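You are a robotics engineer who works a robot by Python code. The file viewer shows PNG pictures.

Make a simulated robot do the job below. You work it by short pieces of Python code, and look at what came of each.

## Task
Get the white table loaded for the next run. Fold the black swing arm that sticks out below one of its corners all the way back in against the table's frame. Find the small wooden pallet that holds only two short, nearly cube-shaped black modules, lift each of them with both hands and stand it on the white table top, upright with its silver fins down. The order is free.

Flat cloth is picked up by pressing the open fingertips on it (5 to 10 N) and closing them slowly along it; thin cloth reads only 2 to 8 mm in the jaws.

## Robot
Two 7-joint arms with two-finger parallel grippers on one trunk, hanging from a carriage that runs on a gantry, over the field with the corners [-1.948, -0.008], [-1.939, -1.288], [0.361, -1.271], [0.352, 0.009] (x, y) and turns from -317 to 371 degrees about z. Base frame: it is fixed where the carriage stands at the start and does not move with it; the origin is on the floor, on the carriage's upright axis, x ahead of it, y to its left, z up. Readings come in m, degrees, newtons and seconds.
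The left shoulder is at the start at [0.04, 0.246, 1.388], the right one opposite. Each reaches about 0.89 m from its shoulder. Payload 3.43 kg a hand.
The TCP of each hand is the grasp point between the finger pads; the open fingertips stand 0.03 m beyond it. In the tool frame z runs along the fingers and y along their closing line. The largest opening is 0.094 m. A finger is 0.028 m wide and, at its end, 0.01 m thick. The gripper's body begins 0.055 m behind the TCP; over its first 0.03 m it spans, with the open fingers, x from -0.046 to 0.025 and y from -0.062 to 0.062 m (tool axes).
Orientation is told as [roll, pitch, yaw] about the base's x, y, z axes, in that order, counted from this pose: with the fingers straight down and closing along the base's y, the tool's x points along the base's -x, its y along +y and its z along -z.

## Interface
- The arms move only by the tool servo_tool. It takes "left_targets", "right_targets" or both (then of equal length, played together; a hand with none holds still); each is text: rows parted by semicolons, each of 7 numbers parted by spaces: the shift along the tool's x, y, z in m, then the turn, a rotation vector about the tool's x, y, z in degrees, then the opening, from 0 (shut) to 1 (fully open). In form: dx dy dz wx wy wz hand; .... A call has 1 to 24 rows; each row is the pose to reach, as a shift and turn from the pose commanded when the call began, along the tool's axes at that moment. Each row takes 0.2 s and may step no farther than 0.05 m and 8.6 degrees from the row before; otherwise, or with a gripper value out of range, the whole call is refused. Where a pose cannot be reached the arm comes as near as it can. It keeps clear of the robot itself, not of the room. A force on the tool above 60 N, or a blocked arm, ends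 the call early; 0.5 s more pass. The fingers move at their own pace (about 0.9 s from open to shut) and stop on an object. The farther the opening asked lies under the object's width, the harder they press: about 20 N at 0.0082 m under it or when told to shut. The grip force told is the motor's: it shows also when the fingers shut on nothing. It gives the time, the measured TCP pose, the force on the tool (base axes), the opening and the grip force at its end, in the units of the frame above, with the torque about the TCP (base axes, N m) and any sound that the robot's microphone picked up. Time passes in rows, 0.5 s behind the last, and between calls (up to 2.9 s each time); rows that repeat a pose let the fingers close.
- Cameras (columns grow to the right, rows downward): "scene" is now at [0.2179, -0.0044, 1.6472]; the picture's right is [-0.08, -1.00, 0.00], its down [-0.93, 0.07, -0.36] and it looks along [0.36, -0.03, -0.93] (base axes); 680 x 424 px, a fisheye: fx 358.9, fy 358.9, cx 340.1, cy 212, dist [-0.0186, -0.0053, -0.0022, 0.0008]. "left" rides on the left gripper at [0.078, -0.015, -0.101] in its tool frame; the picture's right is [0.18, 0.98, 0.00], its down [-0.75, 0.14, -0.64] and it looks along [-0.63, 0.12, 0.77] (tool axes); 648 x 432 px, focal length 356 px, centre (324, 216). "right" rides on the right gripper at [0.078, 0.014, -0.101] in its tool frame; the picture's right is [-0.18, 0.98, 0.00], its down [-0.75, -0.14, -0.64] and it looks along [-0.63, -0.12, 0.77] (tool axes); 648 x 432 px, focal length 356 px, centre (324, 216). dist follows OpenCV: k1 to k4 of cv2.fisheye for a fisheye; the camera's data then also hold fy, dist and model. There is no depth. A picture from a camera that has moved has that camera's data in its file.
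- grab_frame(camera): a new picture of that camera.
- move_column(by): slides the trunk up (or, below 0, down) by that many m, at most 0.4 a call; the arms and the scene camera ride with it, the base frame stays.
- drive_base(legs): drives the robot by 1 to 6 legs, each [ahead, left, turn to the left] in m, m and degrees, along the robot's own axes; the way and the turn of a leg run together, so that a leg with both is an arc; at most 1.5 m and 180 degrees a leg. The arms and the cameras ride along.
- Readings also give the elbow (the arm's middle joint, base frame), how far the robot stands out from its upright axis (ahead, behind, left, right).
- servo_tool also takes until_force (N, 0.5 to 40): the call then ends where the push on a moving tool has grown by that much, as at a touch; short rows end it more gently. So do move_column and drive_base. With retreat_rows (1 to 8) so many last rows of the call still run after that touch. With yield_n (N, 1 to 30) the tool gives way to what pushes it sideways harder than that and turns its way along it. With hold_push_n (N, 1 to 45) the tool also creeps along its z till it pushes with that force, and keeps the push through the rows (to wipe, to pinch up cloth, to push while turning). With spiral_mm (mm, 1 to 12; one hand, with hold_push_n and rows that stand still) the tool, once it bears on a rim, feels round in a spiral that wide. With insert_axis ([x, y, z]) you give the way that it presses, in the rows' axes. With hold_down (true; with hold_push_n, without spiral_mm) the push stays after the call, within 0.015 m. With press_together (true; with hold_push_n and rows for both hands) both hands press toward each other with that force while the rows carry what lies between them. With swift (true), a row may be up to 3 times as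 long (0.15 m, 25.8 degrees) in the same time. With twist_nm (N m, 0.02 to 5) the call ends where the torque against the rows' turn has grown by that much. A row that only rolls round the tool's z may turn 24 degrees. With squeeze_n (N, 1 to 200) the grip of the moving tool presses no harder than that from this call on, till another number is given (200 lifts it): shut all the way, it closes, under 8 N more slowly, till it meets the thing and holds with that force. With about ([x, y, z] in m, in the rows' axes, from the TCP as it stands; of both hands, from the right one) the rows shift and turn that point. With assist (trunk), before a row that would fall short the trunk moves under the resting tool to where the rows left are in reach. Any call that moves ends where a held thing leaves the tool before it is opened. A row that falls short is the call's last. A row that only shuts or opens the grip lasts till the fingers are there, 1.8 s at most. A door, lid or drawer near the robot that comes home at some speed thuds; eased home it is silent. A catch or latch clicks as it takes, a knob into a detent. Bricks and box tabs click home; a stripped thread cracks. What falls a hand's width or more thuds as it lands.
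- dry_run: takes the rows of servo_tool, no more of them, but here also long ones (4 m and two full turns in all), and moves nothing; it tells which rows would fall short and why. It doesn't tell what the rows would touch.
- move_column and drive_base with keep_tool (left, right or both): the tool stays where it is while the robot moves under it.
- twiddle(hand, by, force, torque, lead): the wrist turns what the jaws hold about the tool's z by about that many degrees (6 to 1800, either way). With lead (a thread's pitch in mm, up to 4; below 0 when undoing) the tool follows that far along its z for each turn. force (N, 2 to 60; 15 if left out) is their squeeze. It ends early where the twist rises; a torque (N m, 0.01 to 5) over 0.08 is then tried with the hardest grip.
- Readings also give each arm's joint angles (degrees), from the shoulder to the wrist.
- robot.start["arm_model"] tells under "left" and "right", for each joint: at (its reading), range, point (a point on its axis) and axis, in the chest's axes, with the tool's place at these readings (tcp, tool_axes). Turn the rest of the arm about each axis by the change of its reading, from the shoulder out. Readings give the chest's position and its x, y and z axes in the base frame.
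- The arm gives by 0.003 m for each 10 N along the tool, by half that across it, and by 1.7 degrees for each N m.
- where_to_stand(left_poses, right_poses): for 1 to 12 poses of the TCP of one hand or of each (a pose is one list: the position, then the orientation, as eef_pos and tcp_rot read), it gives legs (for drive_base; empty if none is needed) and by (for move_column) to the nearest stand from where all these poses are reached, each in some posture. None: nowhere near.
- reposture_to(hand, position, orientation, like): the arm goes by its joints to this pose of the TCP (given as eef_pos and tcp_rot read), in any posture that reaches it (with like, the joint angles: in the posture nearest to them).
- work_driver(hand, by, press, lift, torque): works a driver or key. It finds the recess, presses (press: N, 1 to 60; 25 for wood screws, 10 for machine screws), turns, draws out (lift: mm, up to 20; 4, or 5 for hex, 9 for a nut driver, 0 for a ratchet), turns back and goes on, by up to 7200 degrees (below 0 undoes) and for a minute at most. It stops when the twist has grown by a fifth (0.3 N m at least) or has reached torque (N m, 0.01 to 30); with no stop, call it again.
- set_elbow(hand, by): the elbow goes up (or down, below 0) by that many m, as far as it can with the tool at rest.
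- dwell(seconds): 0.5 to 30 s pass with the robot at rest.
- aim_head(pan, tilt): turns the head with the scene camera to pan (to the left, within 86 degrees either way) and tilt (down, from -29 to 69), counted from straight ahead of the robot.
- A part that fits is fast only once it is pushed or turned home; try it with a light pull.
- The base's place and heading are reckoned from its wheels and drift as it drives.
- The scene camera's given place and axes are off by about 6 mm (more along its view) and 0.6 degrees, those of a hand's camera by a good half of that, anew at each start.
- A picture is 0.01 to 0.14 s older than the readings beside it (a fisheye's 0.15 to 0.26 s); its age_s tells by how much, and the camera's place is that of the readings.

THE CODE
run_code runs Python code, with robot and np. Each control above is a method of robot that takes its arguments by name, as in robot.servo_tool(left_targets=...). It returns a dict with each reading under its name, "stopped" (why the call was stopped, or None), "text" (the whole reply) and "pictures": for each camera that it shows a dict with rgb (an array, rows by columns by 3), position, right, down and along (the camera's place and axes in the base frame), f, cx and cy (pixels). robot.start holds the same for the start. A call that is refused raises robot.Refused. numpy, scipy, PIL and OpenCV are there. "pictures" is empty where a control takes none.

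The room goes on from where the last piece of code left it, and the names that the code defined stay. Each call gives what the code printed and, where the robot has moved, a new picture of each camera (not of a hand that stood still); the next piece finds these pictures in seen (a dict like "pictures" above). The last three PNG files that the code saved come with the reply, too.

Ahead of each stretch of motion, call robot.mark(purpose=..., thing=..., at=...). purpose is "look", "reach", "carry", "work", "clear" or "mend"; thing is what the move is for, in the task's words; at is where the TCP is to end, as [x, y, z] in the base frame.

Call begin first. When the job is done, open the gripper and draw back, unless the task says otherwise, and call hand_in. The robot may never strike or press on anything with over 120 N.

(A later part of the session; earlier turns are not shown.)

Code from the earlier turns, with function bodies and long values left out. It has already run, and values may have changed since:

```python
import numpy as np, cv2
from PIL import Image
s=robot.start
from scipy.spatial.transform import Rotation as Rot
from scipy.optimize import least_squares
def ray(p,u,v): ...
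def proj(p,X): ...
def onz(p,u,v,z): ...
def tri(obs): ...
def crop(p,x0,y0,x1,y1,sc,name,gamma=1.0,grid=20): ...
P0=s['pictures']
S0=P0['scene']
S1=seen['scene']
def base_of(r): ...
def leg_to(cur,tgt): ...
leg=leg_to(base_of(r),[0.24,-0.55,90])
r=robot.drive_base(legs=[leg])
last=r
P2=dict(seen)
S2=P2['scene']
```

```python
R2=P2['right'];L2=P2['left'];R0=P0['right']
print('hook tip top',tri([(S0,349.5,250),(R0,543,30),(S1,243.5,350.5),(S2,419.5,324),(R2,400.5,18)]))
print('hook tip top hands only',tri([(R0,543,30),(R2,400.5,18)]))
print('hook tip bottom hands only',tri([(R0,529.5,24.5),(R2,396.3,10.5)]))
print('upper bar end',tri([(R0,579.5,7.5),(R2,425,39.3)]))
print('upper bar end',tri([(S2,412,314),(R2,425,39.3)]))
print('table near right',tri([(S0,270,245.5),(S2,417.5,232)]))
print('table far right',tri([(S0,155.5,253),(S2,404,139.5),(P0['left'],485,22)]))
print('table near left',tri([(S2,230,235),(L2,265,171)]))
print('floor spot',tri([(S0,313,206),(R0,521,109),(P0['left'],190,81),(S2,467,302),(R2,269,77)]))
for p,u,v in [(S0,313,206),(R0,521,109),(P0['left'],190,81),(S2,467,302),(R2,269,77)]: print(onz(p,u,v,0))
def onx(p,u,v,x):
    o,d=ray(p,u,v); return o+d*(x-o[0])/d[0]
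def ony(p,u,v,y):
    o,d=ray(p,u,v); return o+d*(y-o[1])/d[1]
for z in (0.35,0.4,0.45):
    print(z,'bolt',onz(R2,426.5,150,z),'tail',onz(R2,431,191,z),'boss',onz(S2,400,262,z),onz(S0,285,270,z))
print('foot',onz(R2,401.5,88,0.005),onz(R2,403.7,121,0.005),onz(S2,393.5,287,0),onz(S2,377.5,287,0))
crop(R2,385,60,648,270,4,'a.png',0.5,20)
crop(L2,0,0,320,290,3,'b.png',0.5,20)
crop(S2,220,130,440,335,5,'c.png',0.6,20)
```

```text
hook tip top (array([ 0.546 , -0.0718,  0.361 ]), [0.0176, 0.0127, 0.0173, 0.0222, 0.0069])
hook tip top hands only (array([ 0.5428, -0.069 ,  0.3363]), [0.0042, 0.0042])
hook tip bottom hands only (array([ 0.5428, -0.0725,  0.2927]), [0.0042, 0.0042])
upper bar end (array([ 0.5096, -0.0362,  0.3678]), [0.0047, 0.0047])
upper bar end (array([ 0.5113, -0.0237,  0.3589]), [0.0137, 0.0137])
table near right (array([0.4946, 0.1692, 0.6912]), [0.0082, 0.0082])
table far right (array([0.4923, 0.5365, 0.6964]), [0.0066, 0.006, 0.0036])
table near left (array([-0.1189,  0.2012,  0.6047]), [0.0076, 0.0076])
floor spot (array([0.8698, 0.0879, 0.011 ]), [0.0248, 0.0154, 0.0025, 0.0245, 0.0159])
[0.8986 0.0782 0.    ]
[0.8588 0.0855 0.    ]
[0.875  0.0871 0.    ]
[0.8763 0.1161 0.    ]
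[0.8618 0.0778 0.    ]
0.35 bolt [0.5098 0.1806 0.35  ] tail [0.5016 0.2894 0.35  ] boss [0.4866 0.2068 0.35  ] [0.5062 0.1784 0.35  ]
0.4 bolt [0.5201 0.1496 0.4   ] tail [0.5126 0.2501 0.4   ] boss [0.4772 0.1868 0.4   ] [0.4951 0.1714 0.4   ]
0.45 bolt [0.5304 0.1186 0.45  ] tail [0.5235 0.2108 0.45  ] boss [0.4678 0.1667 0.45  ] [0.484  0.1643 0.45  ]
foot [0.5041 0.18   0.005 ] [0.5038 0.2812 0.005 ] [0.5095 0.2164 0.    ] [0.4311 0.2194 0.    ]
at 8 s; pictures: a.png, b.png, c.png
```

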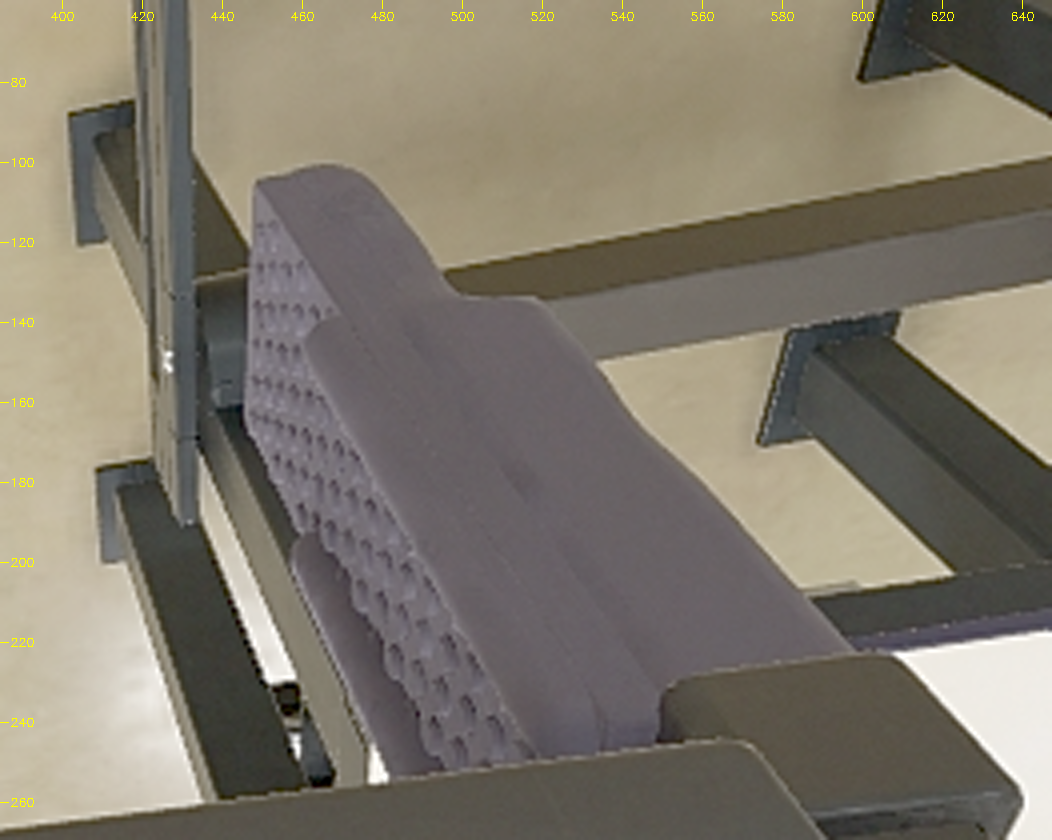

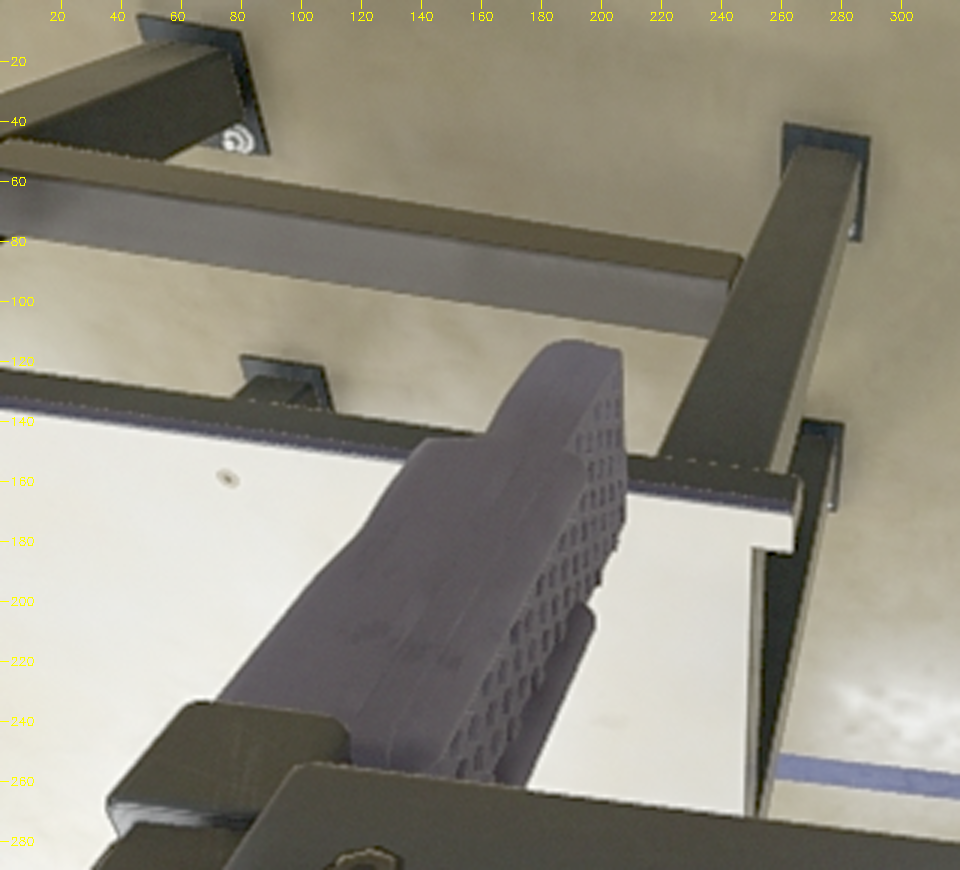

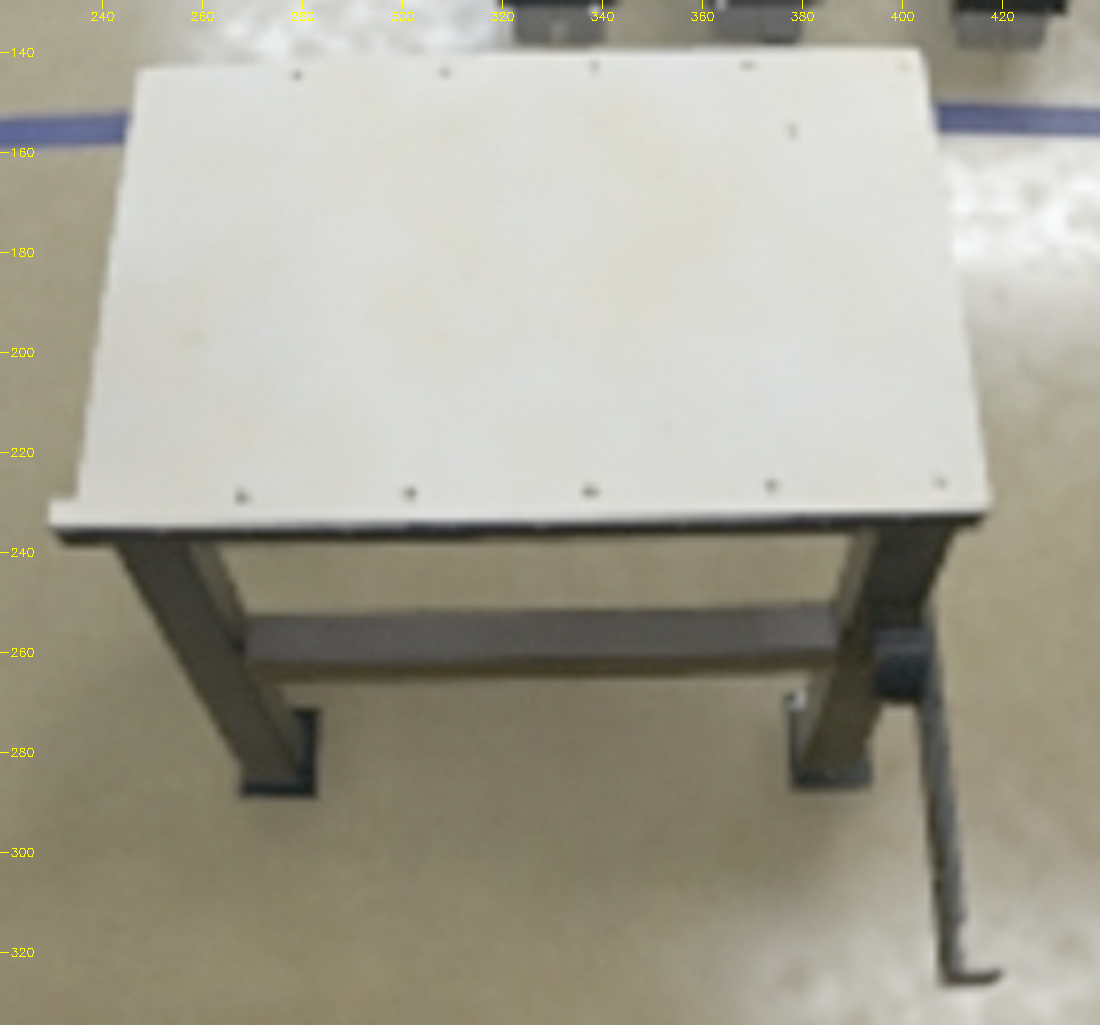

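```python
RB=np.diag([-1.,1,-1])
def Rof(rpy): return Rot.from_euler('xyz',rpy,degrees=True).as_matrix()@RB
def rpyof(R): return Rot.from_matrix(R@RB).as_euler('xyz',degrees=True)
def pose(r,h): return np.array(r[h+'_eef_pos'],float),Rof(r[h+'_tcp_rot'])
AM=s['arm_model']
def fk(h,q,full=False):
    m=AM[h]; R=np.eye(3); t=np.zeros(3); pts=[]
    for i in range(7):
        p=np.array(m['point'][i]); a=np.array(m['axis'][i]); a=a/np.linalg.norm(a)
        pts.append(R@p+t)
        Ri=Rot.from_rotvec(a*np.radians(q[i]-m['at'][i])).as_matrix()
        t=R@(p-Ri@p)+t; R=R@Ri
    P=R@np.array(m['tcp'])+t; Rt=R@np.array(m['tool_axes']).T
    return (P,Rt,pts) if full else (P,Rt)
def ik(h,P,R,base,zc,q0,w=0.0005):
    Rb=Rot.from_euler('z',base[2],degrees=True).as_matrix(); Pl=Rb.T@(np.array(P)-np.array([base[0],base[1],zc])); Rl=Rb.T@R
    rg=np.array(AM[h]['range']); q0=np.clip(q0,rg[:,0]+3.1,rg[:,1]-3.1)
    def f(q):
        p,Rq=fk(h,q); return np.r_[(p-Pl)*10,Rot.from_matrix(Rq@Rl.T).as_rotvec()*3,w*(q-q0)]
    o=least_squares(f,q0,bounds=(rg[:,0]+3,rg[:,1]-3))
    return o.x,np.linalg.norm(o.fun[:3])/10,np.degrees(np.linalg.norm(o.fun[3:6])/3)
def rows_from(P0_,R0_,poses):
    out=[]
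    for P,R,g in poses:
        d=R0_.T@(np.array(P)-P0_); w=np.degrees(Rot.from_matrix(R0_.T@R).as_rotvec())
        out.append(' '.join('%.5f'%x for x in [*d,*w,g]))
    return '; '.join(out)
def ease(n,a=0.25):
    t=(np.arange(n)+0.5)/n; v=np.minimum(1,np.minimum(t,1-t)/a+0.15); c=np.cumsum(v); return c/c[-1]
def slerp(Ra,Rb,t): return Ra@Rot.from_rotvec(Rot.from_matrix(Ra.T@Rb).as_rotvec()*t).as_matrix()
def bez(pts,t):
    pts=[np.array(p,float) for p in pts]
    while len(pts)>1: pts=[a+(b-a)*t for a,b in zip(pts[:-1],pts[1:])]
    return pts[0]
def plan(r,goals,n=None,vmax=0.045,wmax=8.0):
    # goals: hand -> (P,R,g[,via])
    for N in ([n] if n else range(2,25)):
        ok=True; kw={}
        for h,g in goals.items():
            Pa,Ra=pose(r,h); via=g[3] if len(g)>3 else []
            ps=[(bez([Pa,*via,g[0]],t),slerp(Ra,g[1],t),g[2]) for t in ease(N)]
            pp,pr=Pa,Ra
            for P,R,_ in ps:
                if np.linalg.norm(P-pp)>vmax or np.degrees(Rot.from_matrix(pr.T@R).magnitude())>wmax: ok=False
                pp,pr=P,R
            kw[h+'_targets']=rows_from(Pa,Ra,ps)
        if ok or n: return kw
    raise Exception('too long')
def show(r,keys=('eef_pos','tcp_rot','force','moment','finger_gap','joint angles')):
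    for h in ('left','right'): print(h,*[f"{k}={r.get(h+'_'+k)}" for k in keys])
    print('base',r['robot x, y, heading'],'chest',r['chest position'],'travel',r['trunk travel left (down, up)'],'stopped',r['stopped'])
    std=set(s.keys())
    for k in r:
        if k not in std: print('  ',k,':',r[k])
print(fk('right',last['right_joint angles']))
# bundle adjustment
def corr(p,c):
    q=dict(p); A=np.array([p['right'],p['down'],p['along']]).T
    A2=A@Rot.from_rotvec(c[:3]).as_matrix()
    q['right'],q['down'],q['along']=A2.T; q['position']=np.array(p['position'])+A@c[3:6]; return q
L0=P0['left']
V={'S0':(S0,0),'S1':(S1,0),'S2':(S2,0),'R0':(R0,1),'R2':(R2,1),'L0':(L0,2),'L2':(L2,2)}
OBS={'spot':([('S0',313,206),('R0',521,109),('L0',190,81),('S2',467,302),('R2',269,77)],0.0),
'hook':([('S0',349.5,250),('R0',543,30),('S1',243.5,350.5),('S2',419.5,324),('R2',400.5,18)],None),
'tnr':([('S0',270,245.5),('S2',417.5,232)],'T'),
'tfr':([('S0',155.5,253),('S2',404,139.2),('L0',485,22.5)],'T'),
'tnl':([('S2',229.5,235.2),('L2',264,169.5)],'T'),
'sc1':([('S0',264.3,256.5),('S2',407.6,226)],'T'),
'sc2':([('S0',265.5,293.7),('S2',373.7,226.7)],'T'),
'sc4':([('S0',270.3,373.7),('S2',301.4,228.2),('L2',75.5,159)],'T'),
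'foot1':([('R2',401.5,88),('S2',393.5,287),('L2',45.5,15.5),('S0',293.5,279),('S1',253.5,410.5)],0.005),
'foot1b':([('S2',377.5,287.3),('L2',80,21.5),('S0',294.5,295.2),('S1',269,415.5)],0.005),
'foot2':([('S2',283,289),('L2',260.5,41.5),('R2',609,44)],0.005),
}
def BA(V,OBS,verbose=True):
    names=list(OBS); X0=[tri([(V[v][0],u,w) for v,u,w in OBS[n][0]])[0] for n in names]
    def f(x):
        C=x[:18].reshape(3,6); T=x[18]; X=x[19:].reshape(-1,3); res=[]
        cams={k:corr(p,C[i]) for k,(p,i) in V.items()}
        for n,Xi in zip(names,X):
            for v,u,w in OBS[n][0]: res+=list((proj(cams[v],Xi)-[u,w])/1.0)
            z=OBS[n][1]
            if z is not None: res.append((Xi[2]-(T if z=='T' else z))/0.001)
        for i in range(3):
            k=1 if i==0 else 0.6
            res+=list(C[i,:3]/np.radians(0.6*k))+list(C[i,3:]/(0.006*k))
        return np.array(res)
    o=least_squares(f,np.r_[np.zeros(18),0.69,np.ravel(X0)],loss='soft_l1')
    C=o.x[:18].reshape(3,6); X=dict(zip(names,o.x[19:].reshape(-1,3)))
    if verbose:
        print(np.degrees(C[:,:3]),C[:,3:],'T',o.x[18])
        for n in names: print(n,X[n],[(v,np.round(proj(corr(V[v][0],C[V[v][1]]),X[n])-[u,w],1).tolist()) for v,u,w in OBS[n][0]])
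    return C,X
C,X=BA(V,OBS)
```

```text
(array([ 0.4072, -0.4184, -0.4859]), array([[-1.    ,  0.0002,  0.0005],
       [ 0.0002,  1.    , -0.0019],
       [-0.0005, -0.0019, -1.    ]]))
[[-0.9632 -0.2963 -0.3312]
 [-0.3167  0.0103 -0.1858]
 [ 0.579  -0.233   0.6284]] [[ 0.0056  0.001  -0.    ]
 [-0.0002  0.0013  0.002 ]
 [ 0.001   0.0004 -0.0015]] T 0.6225202392594561
spot [ 0.8647  0.0853 -0.    ] [('S0', [-0.4, 0.1]), ('R0', [0.6, -0.3]), ('L0', [-0.3, 2.2]), ('S2', [-1.3, 1.0]), ('R2', [0.0, -0.3])]
hook [ 0.5465 -0.0658  0.3321] [('S0', [0.3, -0.0]), ('R0', [-0.4, -0.2]), ('S1', [-0.2, -0.2]), ('S2', [0.4, -0.2]), ('R2', [0.2, 0.4])]
tnr [0.5019 0.182  0.6225] [('S0', [0.4, 0.2]), ('S2', [0.2, -0.5])]
tfr [0.4997 0.5742 0.6225] [('S0', [-0.4, -1.3]), ('S2', [0.4, -0.1]), ('L0', [-0.0, -0.3])]
tnl [-0.1158  0.1723  0.6225] [('S2', [-0.1, 0.6]), ('L2', [-0.1, 0.2])]
sc1 [0.4698 0.2017 0.6225] [('S0', [-0.2, -0.1]), ('S2', [-0.1, 0.3])]
sc2 [0.3579 0.2007 0.6225] [('S0', [-0.3, -0.0]), ('S2', [-0.1, 0.4])]
sc4 [0.1255 0.1946 0.6226] [('S0', [0.7, -0.8]), ('S2', [0.3, 1.3]), ('L2', [0.3, 0.6])]
foot1 [0.5072 0.1909 0.0051] [('R2', [-0.1, 1.3]), ('S2', [0.3, -1.1]), ('L2', [0.6, -3.3]), ('S0', [0.1, -0.1]), ('S1', [0.1, -0.2])]
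foot1b [0.4286 0.1945 0.0049] [('S2', [0.1, -1.7]), ('L2', [-0.4, -2.2]), ('S0', [-0.9, 0.4]), ('S1', [0.7, 1.3])]
foot2 [-0.029   0.1763  0.0051] [('S2', [-0.5, 0.8]), ('L2', [-0.1, 0.6]), ('R2', [-0.3, -0.3])]
at 8 s; pictures: none, as the robot has not moved
```

```python
robot.mark(purpose="reach",thing="black swing arm",at=[0.66,-0.147,0.50])
r=robot.move_column(by=-0.4); last=r; show(r)
```

```text
left eef_pos=[-0.1657, -0.0097, 0.5247] tcp_rot=[-0.1, 0.0, 88.9] force=[0.1, 0.1, 0.2] moment=[0.01, 0.01, -0.01] finger_gap=0.0942 joint angles=[20.9, 6.6, 18.3, 77.8, -3.3, -99.7, -16.1]
right eef_pos=[0.6615, -0.1464, 0.5015] tcp_rot=[-0.1, 0.1, 88.9] force=[-0.6, 0.6, 0.4] moment=[-0.01, -0.02, 0.01] finger_gap=0.0939 joint angles=[20.9, 54.5, -30.8, 88.8, -83.5, -32.8, 102.8]
base [0.2347, -0.547, 89.2] chest [0.2364, -0.5474, 0.9883] travel [-0.141, 0.64] stopped None
at 13 s; pictures: scene, right, left
```

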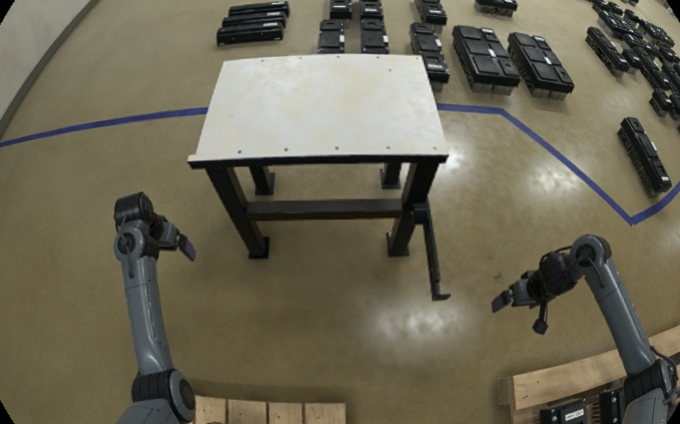

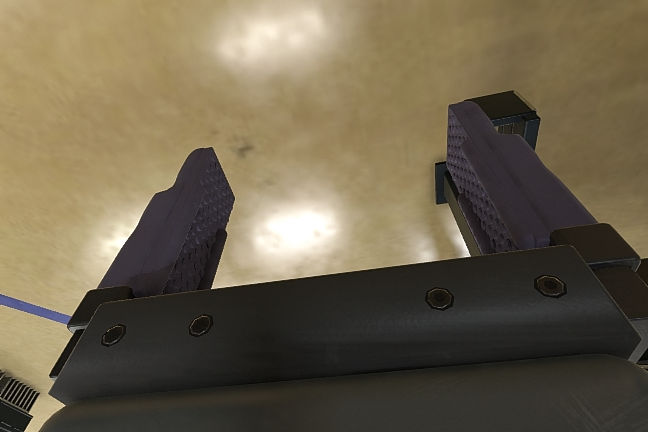

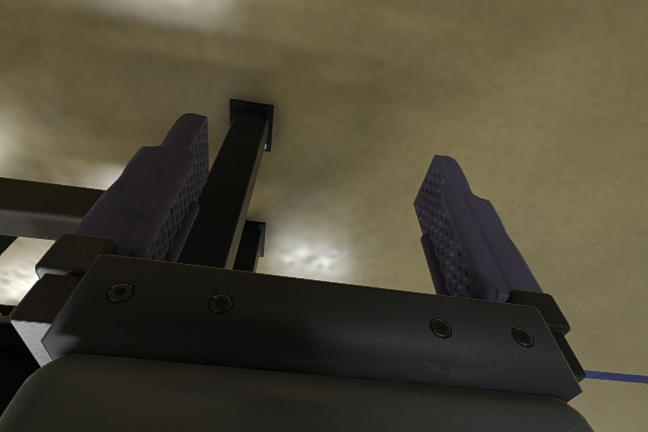

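```python
P3=dict(seen); S3=P3['scene']; R3=P3['right']; L3=P3['left']
def avg(cam,n=6):
    ps=[robot.grab_frame(camera=cam)['pictures'][cam] for i in range(n)]
    q=dict(ps[-1]); q['rgb']=np.mean([p['rgb'].astype(float) for p in ps],0); return q
S3=avg('scene')
crop(S3,375,140,465,310,7,'a.png',0.45,10)
crop(S3,180,45,460,270,4,'b.png',0.7,20)
def RtiltY(tilt,yaw=90): # fingers tilted forward by tilt, robot-like heading yaw
    return Rof([0,-tilt,yaw])
kw=plan(last,{'right':([0.64,-0.02,0.45],RtiltY(42,112),1.0)})
print(len(kw['right_targets'].split(';')))
print(robot.dry_run(**kw)['text'])
print(ik('right',[0.64,-0.02,0.45],RtiltY(42,112),base_of(last),0.988,np.array(last['right_joint angles'])))
```

```text
8
every row is in reach
(array([ 12.6663,  51.6604, -35.9686,  77.0185, -24.9844,  -7.5688,
        49.5144]), np.float64(3.650481064960961e-05), np.float64(0.011001161118725795))
at 13 s; pictures: scene, a.png, b.png
```

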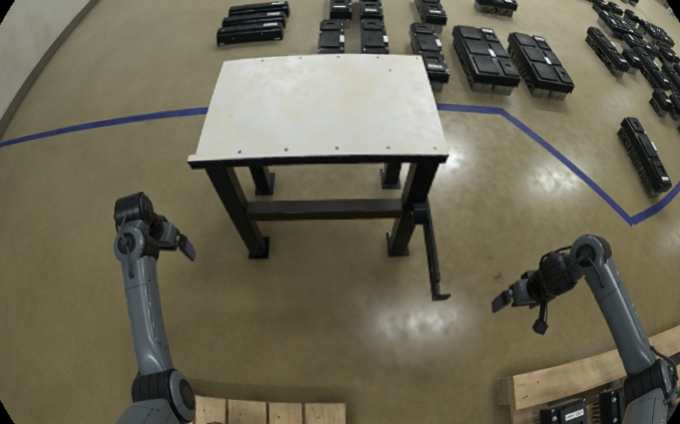

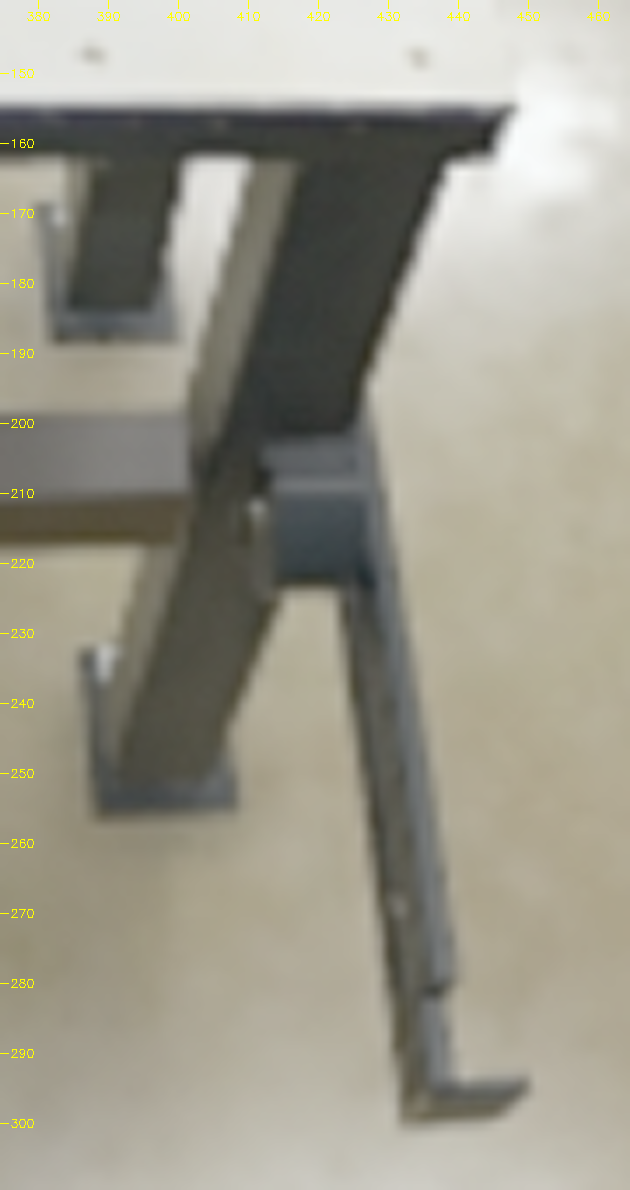

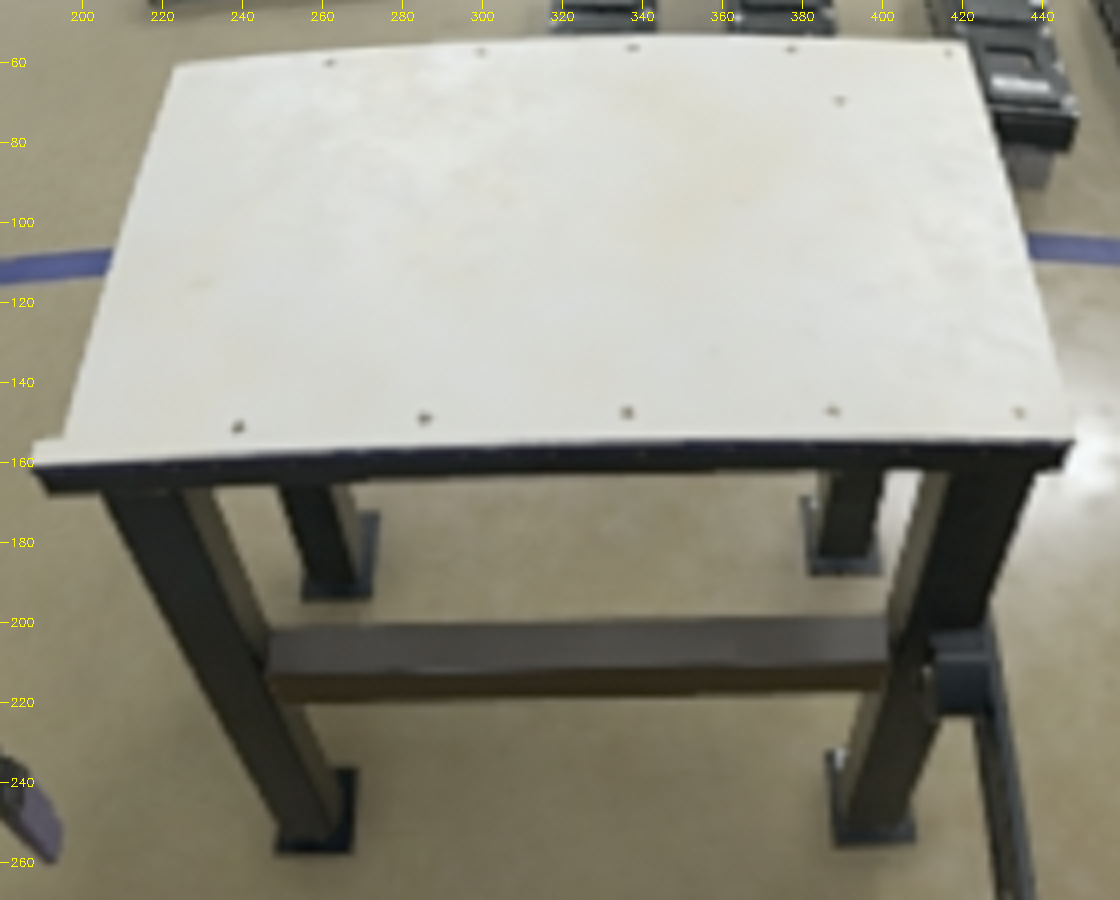

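```python
robot.mark(purpose="reach",thing="black swing arm",at=[0.62,-0.03,0.45])
kw=plan(last,{'right':([0.62,-0.03,0.45],RtiltY(42,108),1.0)})
r=robot.servo_tool(**kw); last=r; show(r)
R4=avg('right')
crop(R4,0,0,648,300,2.5,'a.png',0.5,20)
```

```text
left eef_pos=[-0.1655, -0.0099, 0.5242] tcp_rot=[-0.1, 0.0, 88.9] force=[0.1, -0.9, 0.3] moment=[0.0, 0.02, 0.0] finger_gap=0.0942 joint angles=[20.9, 6.6, 18.2, 77.8, -3.3, -99.6, -16.1]
right eef_pos=[0.6198, -0.0308, 0.4501] tcp_rot=[0.1, -42.1, 108.3] force=[-0.5, 0.3, -0.2] moment=[-0.02, -0.04, -0.03] finger_gap=0.0939 joint angles=[8.8, 50.6, -34.2, 82.3, -21.9, -13.7, 51.7]
base [0.2347, -0.547, 89.2] chest [0.2365, -0.5475, 0.9882] travel [-0.141, 0.64] stopped None
   right joints allow a turn about the tool's z of : [200.0, -270.0]
at 15 s; pictures: scene, right, a.png
```

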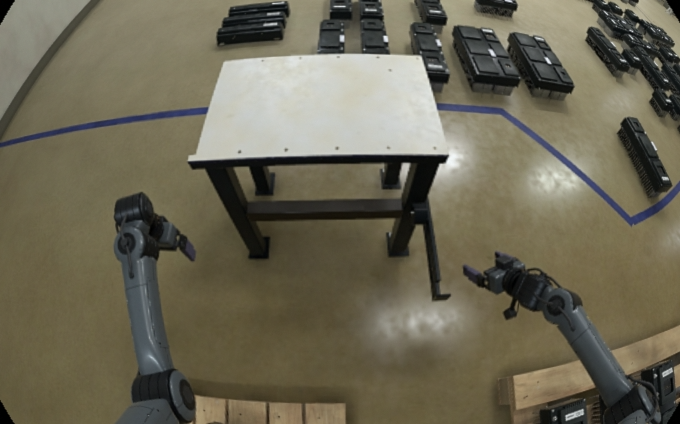

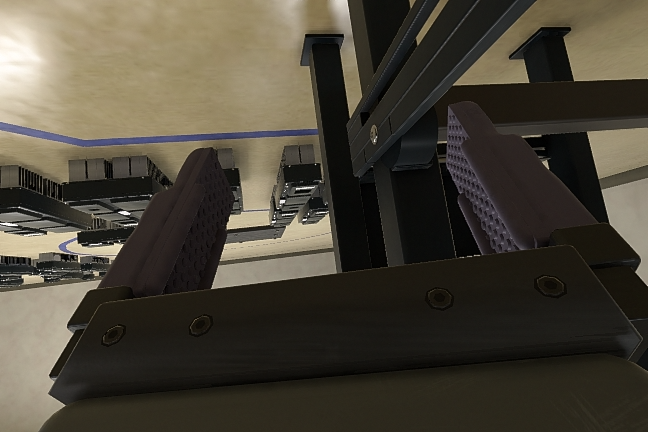

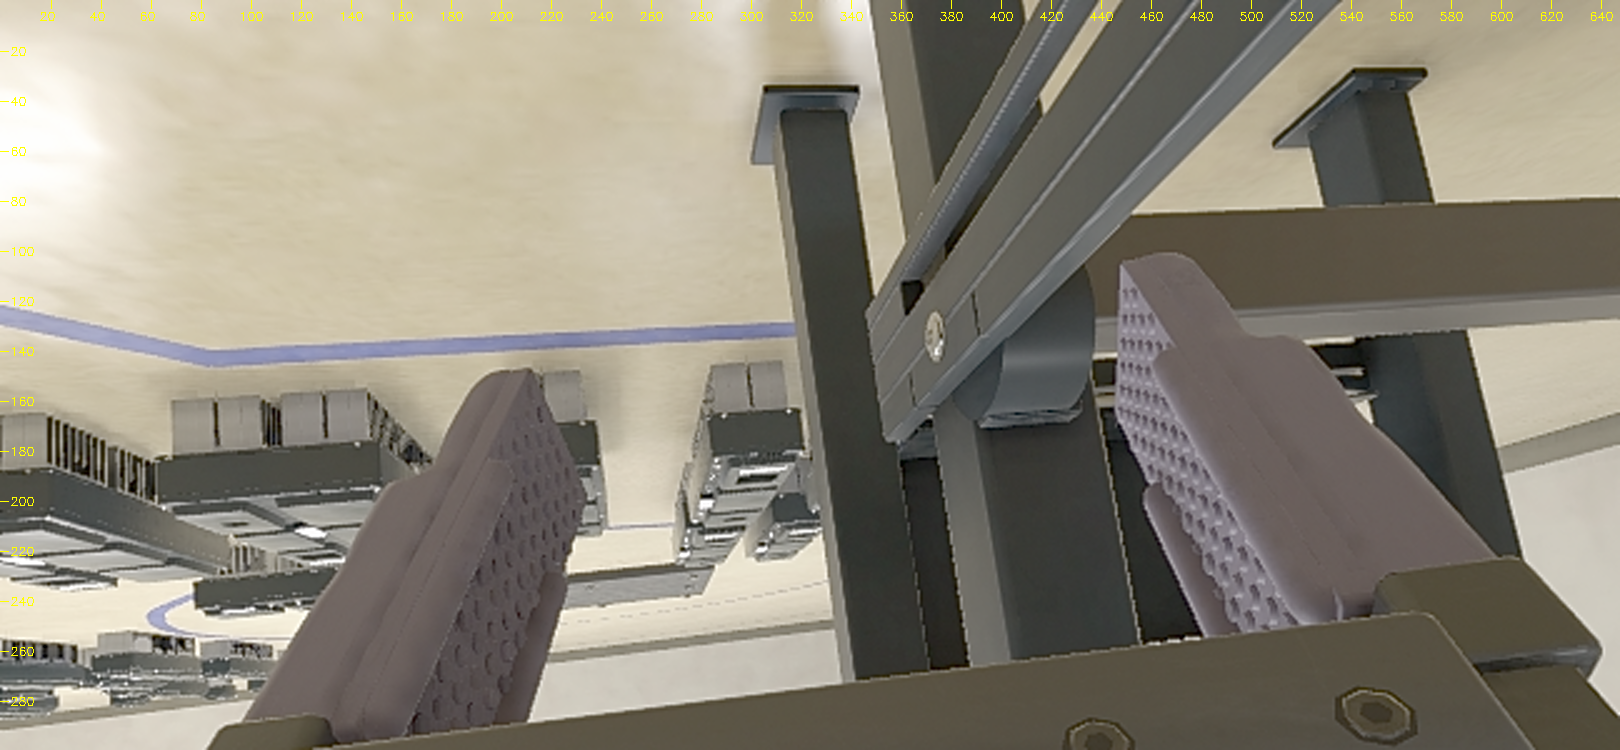

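```python
crop(R4,335,70,465,200,8,'a.png',0.42,10)
a=(R4['rgb'][0:270,290:560]/255)**0.45*255
Image.fromarray(cv2.resize(a[::-1,::-1].astype(np.uint8),None,fx=4,fy=4,interpolation=cv2.INTER_CUBIC)).save('b.png')
crop(R3,425,75,555,215,7,'c.png',0.45,10)
V.update({'S3':(S3,0),'R3':(R3,1),'R4':(R4,1),'L3':(L3,2)})
OBS['spot'][0].extend([('S3',497.5,275.5),('R3',245,150)])
OBS['hook'][0].append(('S3',449.8,294.5))
OBS['tnr'][0].append(('S3',448.5,154.3)); OBS['tfr'][0].append(('S3',420.7,55)); OBS['tnl'][0].append(('S3',187,160.7))
OBS['sc1'][0].append(('S3',434.3,147.6)); OBS['sc2'][0].append(('S3',387.7,147.2)); OBS['sc4'][0].append(('S3',285.7,149))
OBS['foot1'][0].append(('S3',408.3,255)); OBS['foot1b'][0].append(('S3',388,256)); 
OBS['foot2']=([('S2',283,289),('L2',260.5,41.5),('S3',268,257.7),('L3',229.5,99)],0.005)
OBS['sc3']=([('S0',267.7,334),('S2',337.5,227.7),('S3',336.3,147.7)],'T')
OBS['sc5']=([('S0',273.6,410.7),('S2',268,228.8),('S3',239,151.2)],'T')
OBS['sc6']=([('S0',175.3,284.3),('S2',378,155.7),('S3',389.4,69.7)],'T')
OBS['tfl']=([('S2',247,143.3),('S3',223,60.7)],'T')
OBS['bolt']=([('R2',426.5,150),('R4',373.5,134)],None)
OBS['tail']=([('R2',429.5,191),('R4',354,176)],None)
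OBS['foot3']=([('R2',408.5,176.5),('R4',305,34.5),('S3',399.5,188)],0.005)
C,X=BA(V,OBS)
```

```text
[[-0.7794 -0.0795 -0.2135]
 [-0.3149 -0.2223  0.0555]
 [ 0.5475 -0.2306  0.4268]] [[ 0.0016  0.0053  0.0002]
 [ 0.0008  0.0006  0.0009]
 [-0.0001  0.0016 -0.002 ]] T 0.6252872243776656
spot [0.8658 0.0837 0.0001] [('S0', [-0.6, 0.2]), ('R0', [0.8, -0.5]), ('L0', [-0.0, 1.3]), ('S2', [-1.3, 1.2]), ('R2', [0.1, -0.1]), ('S3', [-0.3, 0.9]), ('R3', [-0.4, -0.1])]
hook [ 0.5466 -0.0668  0.3334] [('S0', [0.4, -0.1]), ('R0', [-0.4, -0.4]), ('S1', [-0.3, -0.1]), ('S2', [0.5, -0.2]), ('R2', [0.2, 0.3]), ('S3', [0.2, -0.2])]
tnr [0.5008 0.1812 0.6252] [('S0', [0.5, 0.2]), ('S2', [0.0, -0.9]), ('S3', [0.2, 0.1])]
tfr [0.5001 0.5718 0.6252] [('S0', [-0.4, -1.4]), ('S2', [0.2, -0.1]), ('L0', [0.0, -0.5]), ('S3', [0.7, -0.1])]
tnl [-0.1146  0.1733  0.6252] [('S2', [-0.2, 0.0]), ('L2', [-0.3, 0.5]), ('S3', [-0.4, 1.0])]
sc1 [0.4691 0.2005 0.6253] [('S0', [0.0, -0.1]), ('S2', [-0.2, -0.1]), ('S3', [0.0, 0.0])]
sc2 [0.3579 0.1997 0.6253] [('S0', [-0.0, -0.2]), ('S2', [-0.0, 0.0]), ('S3', [-0.1, 0.0])]
sc4 [0.1259 0.1959 0.6255] [('S0', [0.4, -0.6]), ('S2', [0.3, 0.4]), ('L2', [0.3, 0.6]), ('S3', [0.1, 0.6])]
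foot1 [0.5089 0.1891 0.0051] [('R2', [-0.2, 0.8]), ('S2', [0.3, -0.7]), ('L2', [0.9, -5.8]), ('S0', [0.1, -0.1]), ('S1', [-0.2, 0.1]), ('S3', [-0.1, -0.1])]
foot1b [0.4303 0.1905 0.0049] [('S2', [0.2, -0.7]), ('L2', [-0.4, -5.6]), ('S0', [-0.4, 0.4]), ('S1', [0.6, 1.0]), ('S3', [-0.2, -0.9])]
foot2 [-0.0251  0.1784  0.005 ] [('S2', [-0.0, 0.9]), ('L2', [-0.6, 0.3]), ('S3', [-0.3, 1.5]), ('L3', [0.1, 0.4])]
sc3 [0.2406 0.1982 0.6253] [('S0', [-0.1, -0.3]), ('S2', [-0.2, -0.1]), ('S3', [-0.1, 0.1])]
sc5 [0.0145 0.1962 0.6253] [('S0', [-0.2, -0.4]), ('S2', [-0.2, 0.0]), ('S3', [-0.1, 0.1])]
sc6 [0.3924 0.4899 0.6253] [('S0', [0.1, -0.0]), ('S2', [0.0, -0.0]), ('S3', [-0.0, -0.2])]
tfl [-0.1023  0.5641  0.6253] [('S2', [0.2, -0.2]), ('S3', [-0.1, 0.1])]
bolt [0.5115 0.1933 0.3394] [('R2', [-0.5, 0.3]), ('R4', [0.3, -0.1])]
tail [0.5107 0.2879 0.3593] [('R2', [-0.4, 0.2]), ('R4', [0.2, -0.0])]
foot3 [0.5066 0.4931 0.0049] [('R2', [-0.6, 0.0]), ('R4', [0.8, 0.0]), ('S3', [0.7, -0.2])]
at 15 s; pictures: a.png, b.png, c.png
```

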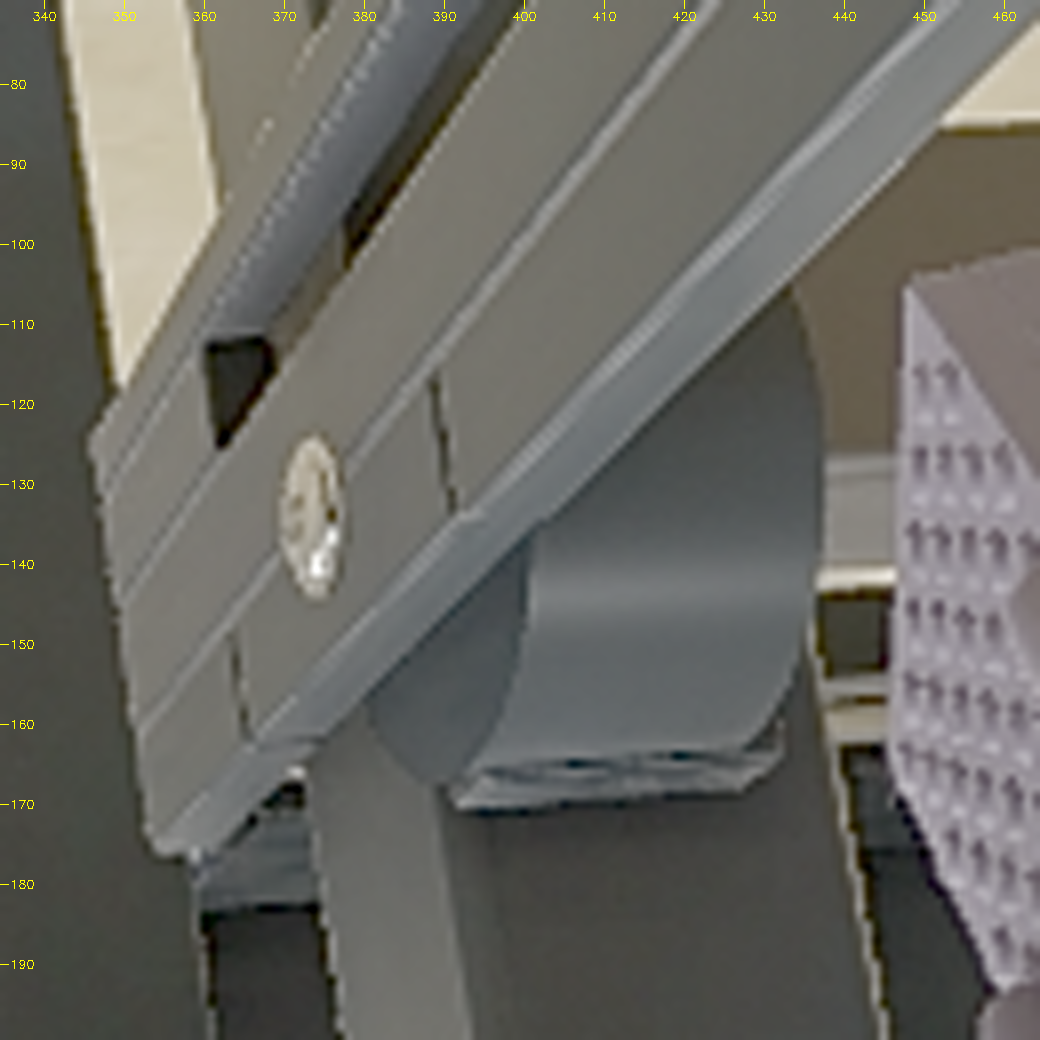

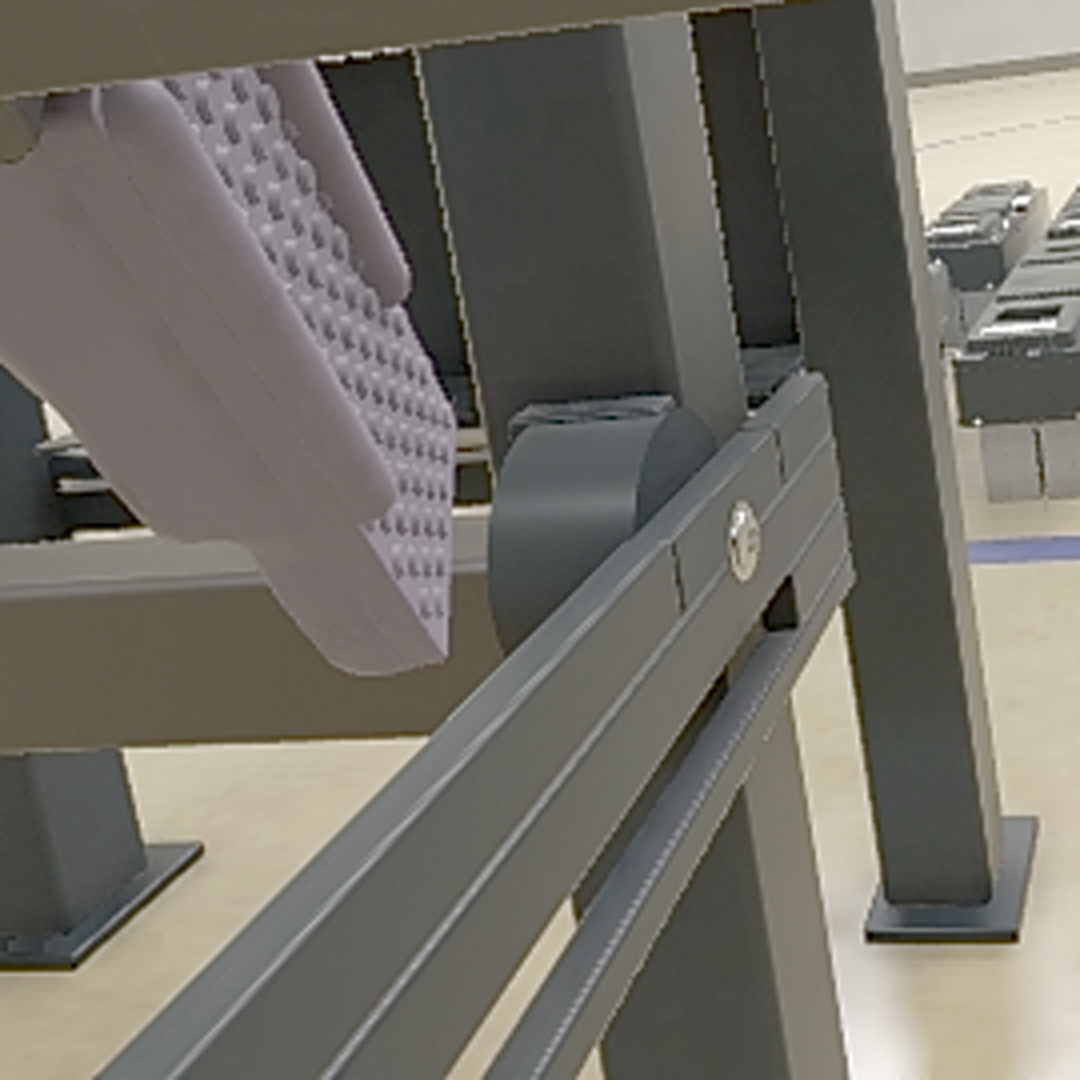

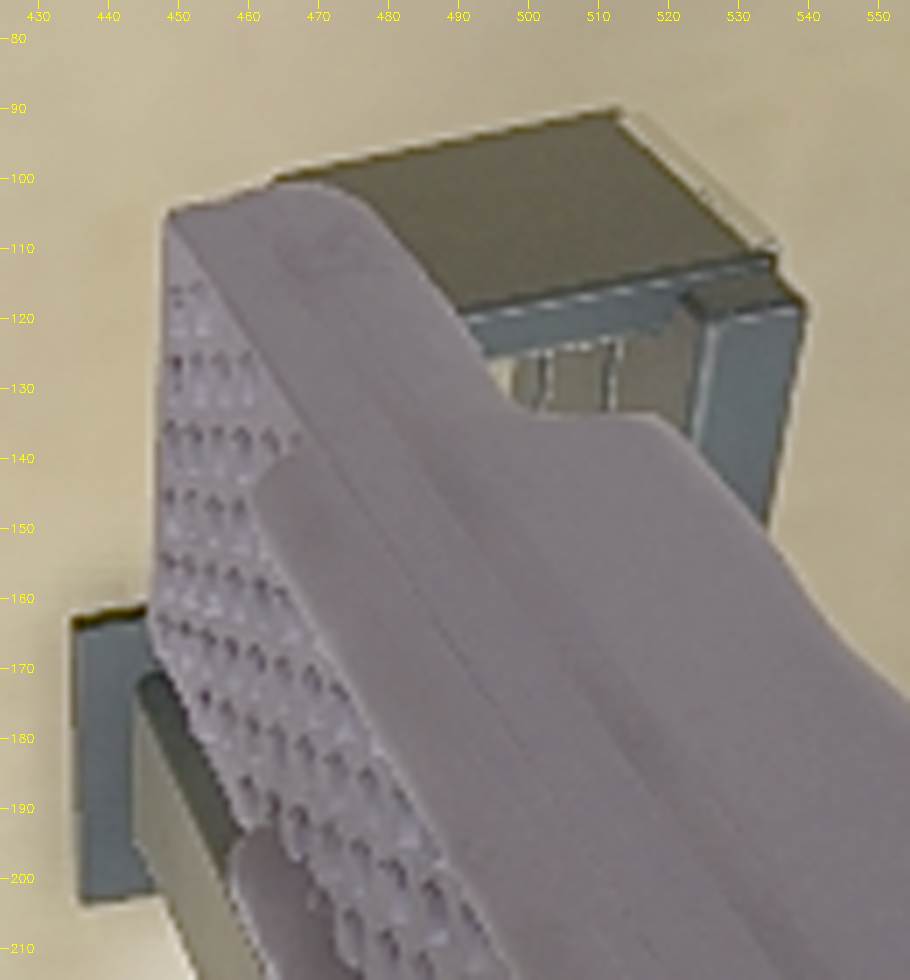

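```python
cS=lambda p:corr(p,C[0]); cR=lambda p:corr(p,C[1]); cL=lambda p:corr(p,C[2])
print('upper end +x',tri([(cR(R0),579.5,7.5),(cR(R2),425,39.3),(cS(S3),439.3,280.5)]))
print('top -x edge',onz(cR(R2),431.5,39,0.362),onz(cR(R4),402,135,0.36),onz(cR(R4),391.5,134,0.36),onz(cR(R4),537,0,0.361),onz(cR(R4),519,0,0.361))
print('bottom',onx(cR(R4),345.5,125,0.511),onx(cR(R4),416,0,0.512))
PIV=np.array([0.505,0.193,0.339])
def barpose(a,rad=0.18,off=0.016,t0=12,t1=58):
    Rx=Rot.from_euler('x',a,degrees=True).as_matrix()
    return PIV+Rx@np.array([0,-rad,off]),RtiltY(t0+(t1-t0)*a/90,90.5)
for base in ([0.24,-0.37,112],[0.22,-0.33,112]):
  q=np.array(last['right_joint angles'])
  q,e,ea=ik('right',*pose(last,'right'),base,0.988,q); print('keep',q.round(0),e)
  for a in (0,20,40,60,80,90,100,120):
    q,e,ea=ik('right',*barpose(a),base,0.86,q); 
    el=Rot.from_euler('z',base[2],degrees=True).apply(fk('right',q,True)[2][3])+[base[0],base[1],0.86]
    print(a,q.round(0),round(e,4),round(ea,1),el.round(2))
```

```text
upper end +x (array([ 0.5128, -0.034 ,  0.3642]), [0.0021, 0.001, 0.0021])
top -x edge [ 0.5026 -0.0323  0.362 ] [0.502  0.1469 0.36  ] [0.5141 0.1428 0.36  ] [ 0.504  -0.0228  0.361 ] [ 0.5136 -0.0226  0.361 ]
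bottom [0.511  0.2935 0.2856] [0.512  0.0661 0.2863]
keep [-37.  81. -57. 107.  49. -15.  71.] 6.789092363446362e-05
0 [ -9.  79. -41. 122. -39. -42. 127.] 0.0001 0.0 [ 0.75 -0.11  0.77]
20 [-12.  71. -50. 113.  -5. -47. 101.] 0.0 0.0 [ 0.75 -0.13  0.73]
40 [-10.  60. -58.  99.  19. -41.  82.] 0.0 0.0 [ 0.72 -0.15  0.67]
60 [ -5.  49. -61.  80.  31. -31.  76.] 0.0 0.0 [ 0.68 -0.16  0.62]
80 [  1.  38. -63.  59.  38. -19.  75.] 0.0 0.0 [ 0.62 -0.15  0.58]
90 [  5.  32. -63.  45.  40. -12.  77.] 0.0 0.0 [ 0.58 -0.14  0.56]
100 [ 11.  23. -61.  27.  42.  -2.  79.] 0.0001 0.0 [ 0.52 -0.13  0.55]
120 [19. 13. 13. 10.  3. 40. 10.] 0.0081 0.7 [ 0.48 -0.08  0.56]
keep [-43.  79. -59. 105.  56. -12.  70.] 6.953015061165168e-05
0 [-20.  85. -40. 126. -25. -43. 123.] 0.0001 0.0 [ 0.74 -0.07  0.8 ]
20 [-22.  73. -49. 116.   7. -46.  95.] 0.0 0.0 [ 0.74 -0.11  0.74]
40 [-19.  61. -55. 101.  26. -39.  78.] 0.0 0.0 [ 0.71 -0.14  0.68]
60 [-13.  49. -57.  83.  35. -28.  72.] 0.0 0.0 [ 0.67 -0.15  0.62]
80 [ -6.  39. -58.  62.  41. -17.  72.] 0.0 0.0 [ 0.62 -0.14  0.58]
90 [ -2.  34. -58.  51.  43. -10.  73.] 0.0 0.0 [ 0.58 -0.13  0.56]
100 [  3.  27. -57.  37.  45.  -3.  75.] 0.0 0.0 [ 0.54 -0.12  0.55]
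120 [13. 13. -7. 14. 25. 38. 38.] 0.0007 0.1 [ 0.46 -0.08  0.54]
at 15 s; pictures: none, as the robot has not moved
```

```python
PIV=np.array([0.507,0.193,0.339])
Pg,Rg=barpose(0)
robot.mark(purpose="reach",thing="black swing arm",at=[float(x) for x in Pg])
kw=plan(last,{'right':(Pg+[0.001,0,0.128],Rg,0.55)})
r=robot.servo_tool(**kw); last=r
assert r['stopped'] is None, r['text']
r=robot.drive_base(legs=[leg_to(base_of(r),[0.23,-0.35,112])],keep_tool='right'); last=r; show(r)
```

```text
left eef_pos=[-0.3491, -0.0138, 0.5241] tcp_rot=[0.0, 0.0, 112.1] force=[-0.4, -0.5, 0.0] moment=[0.03, 0.02, 0.02] finger_gap=0.0942 joint angles=[20.9, 6.6, 18.2, 77.7, -3.3, -99.5, -16.1]
right eef_pos=[0.5049, 0.0147, 0.4839] tcp_rot=[0.0, -12.3, 90.7] force=[0.5, 0.3, 0.1] moment=[0.01, 0.0, -0.01] finger_gap=0.0523 joint angles=[-39.9, 64.6, -3.2, 123.5, -45.2, -46.7, 114.8]
base [0.2325, -0.3483, 111.9] chest [0.2307, -0.3511, 0.9888] travel [-0.141, 0.64] stopped None
at 22 s; pictures: scene, right, left
```

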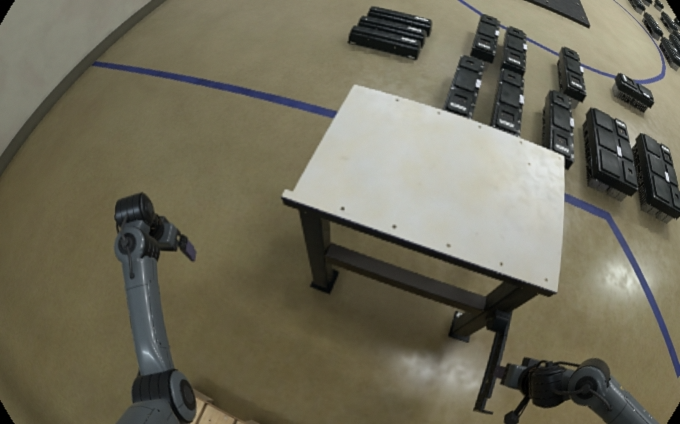

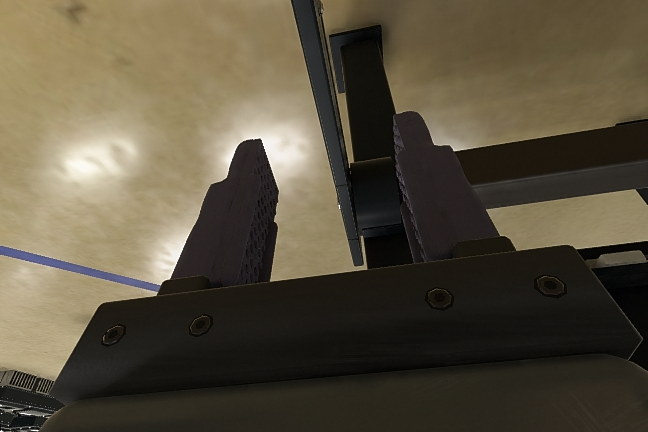

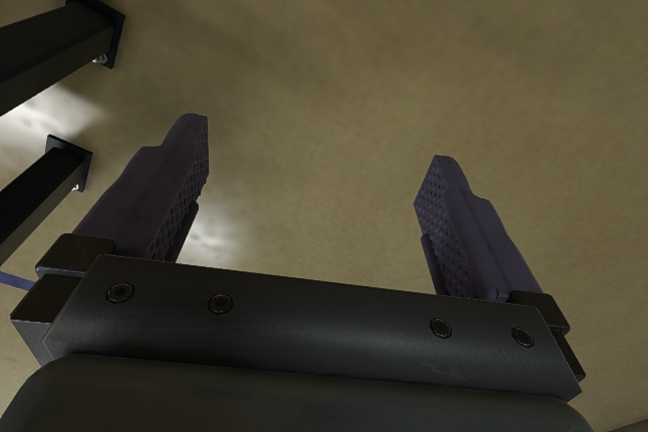

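```python
P5=dict(seen); R5=avg('right',4); S5=P5['scene']
crop(R5,270,0,430,280,4,'a.png',0.45,20)
for uv in [(291,0),(313,0),(335,186),(347,185),(354,266),(362,265)]: print(uv,onz(cR(R5),*uv,0.361))
print(proj(cR(R5),X['bolt']),proj(cR(R5),X['tail']),proj(cS(S5),X['tnr']),proj(cS(S5),X['sc1']),proj(cS(S5),X['sc5']),proj(cS(S5),X['hook']))
crop(S5,440,250,600,424,6,'b.png',0.5,10)
```

```text
(291, 0) [ 0.5121 -0.0052  0.361 ]
(313, 0) [ 0.5007 -0.003   0.361 ]
(335, 186) [0.5107 0.1421 0.361 ]
(347, 185) [0.5006 0.143  0.361 ]
(354, 266) [0.5094 0.2811 0.361 ]
(362, 265) [0.5001 0.281  0.361 ]
[340.6761 204.2702] [353.3598 267.6965] [556.8542 291.8793] [546.0734 279.2079] [342.1918 208.1482] [492.4622 412.9855]
at 22 s; pictures: a.png, b.png
```

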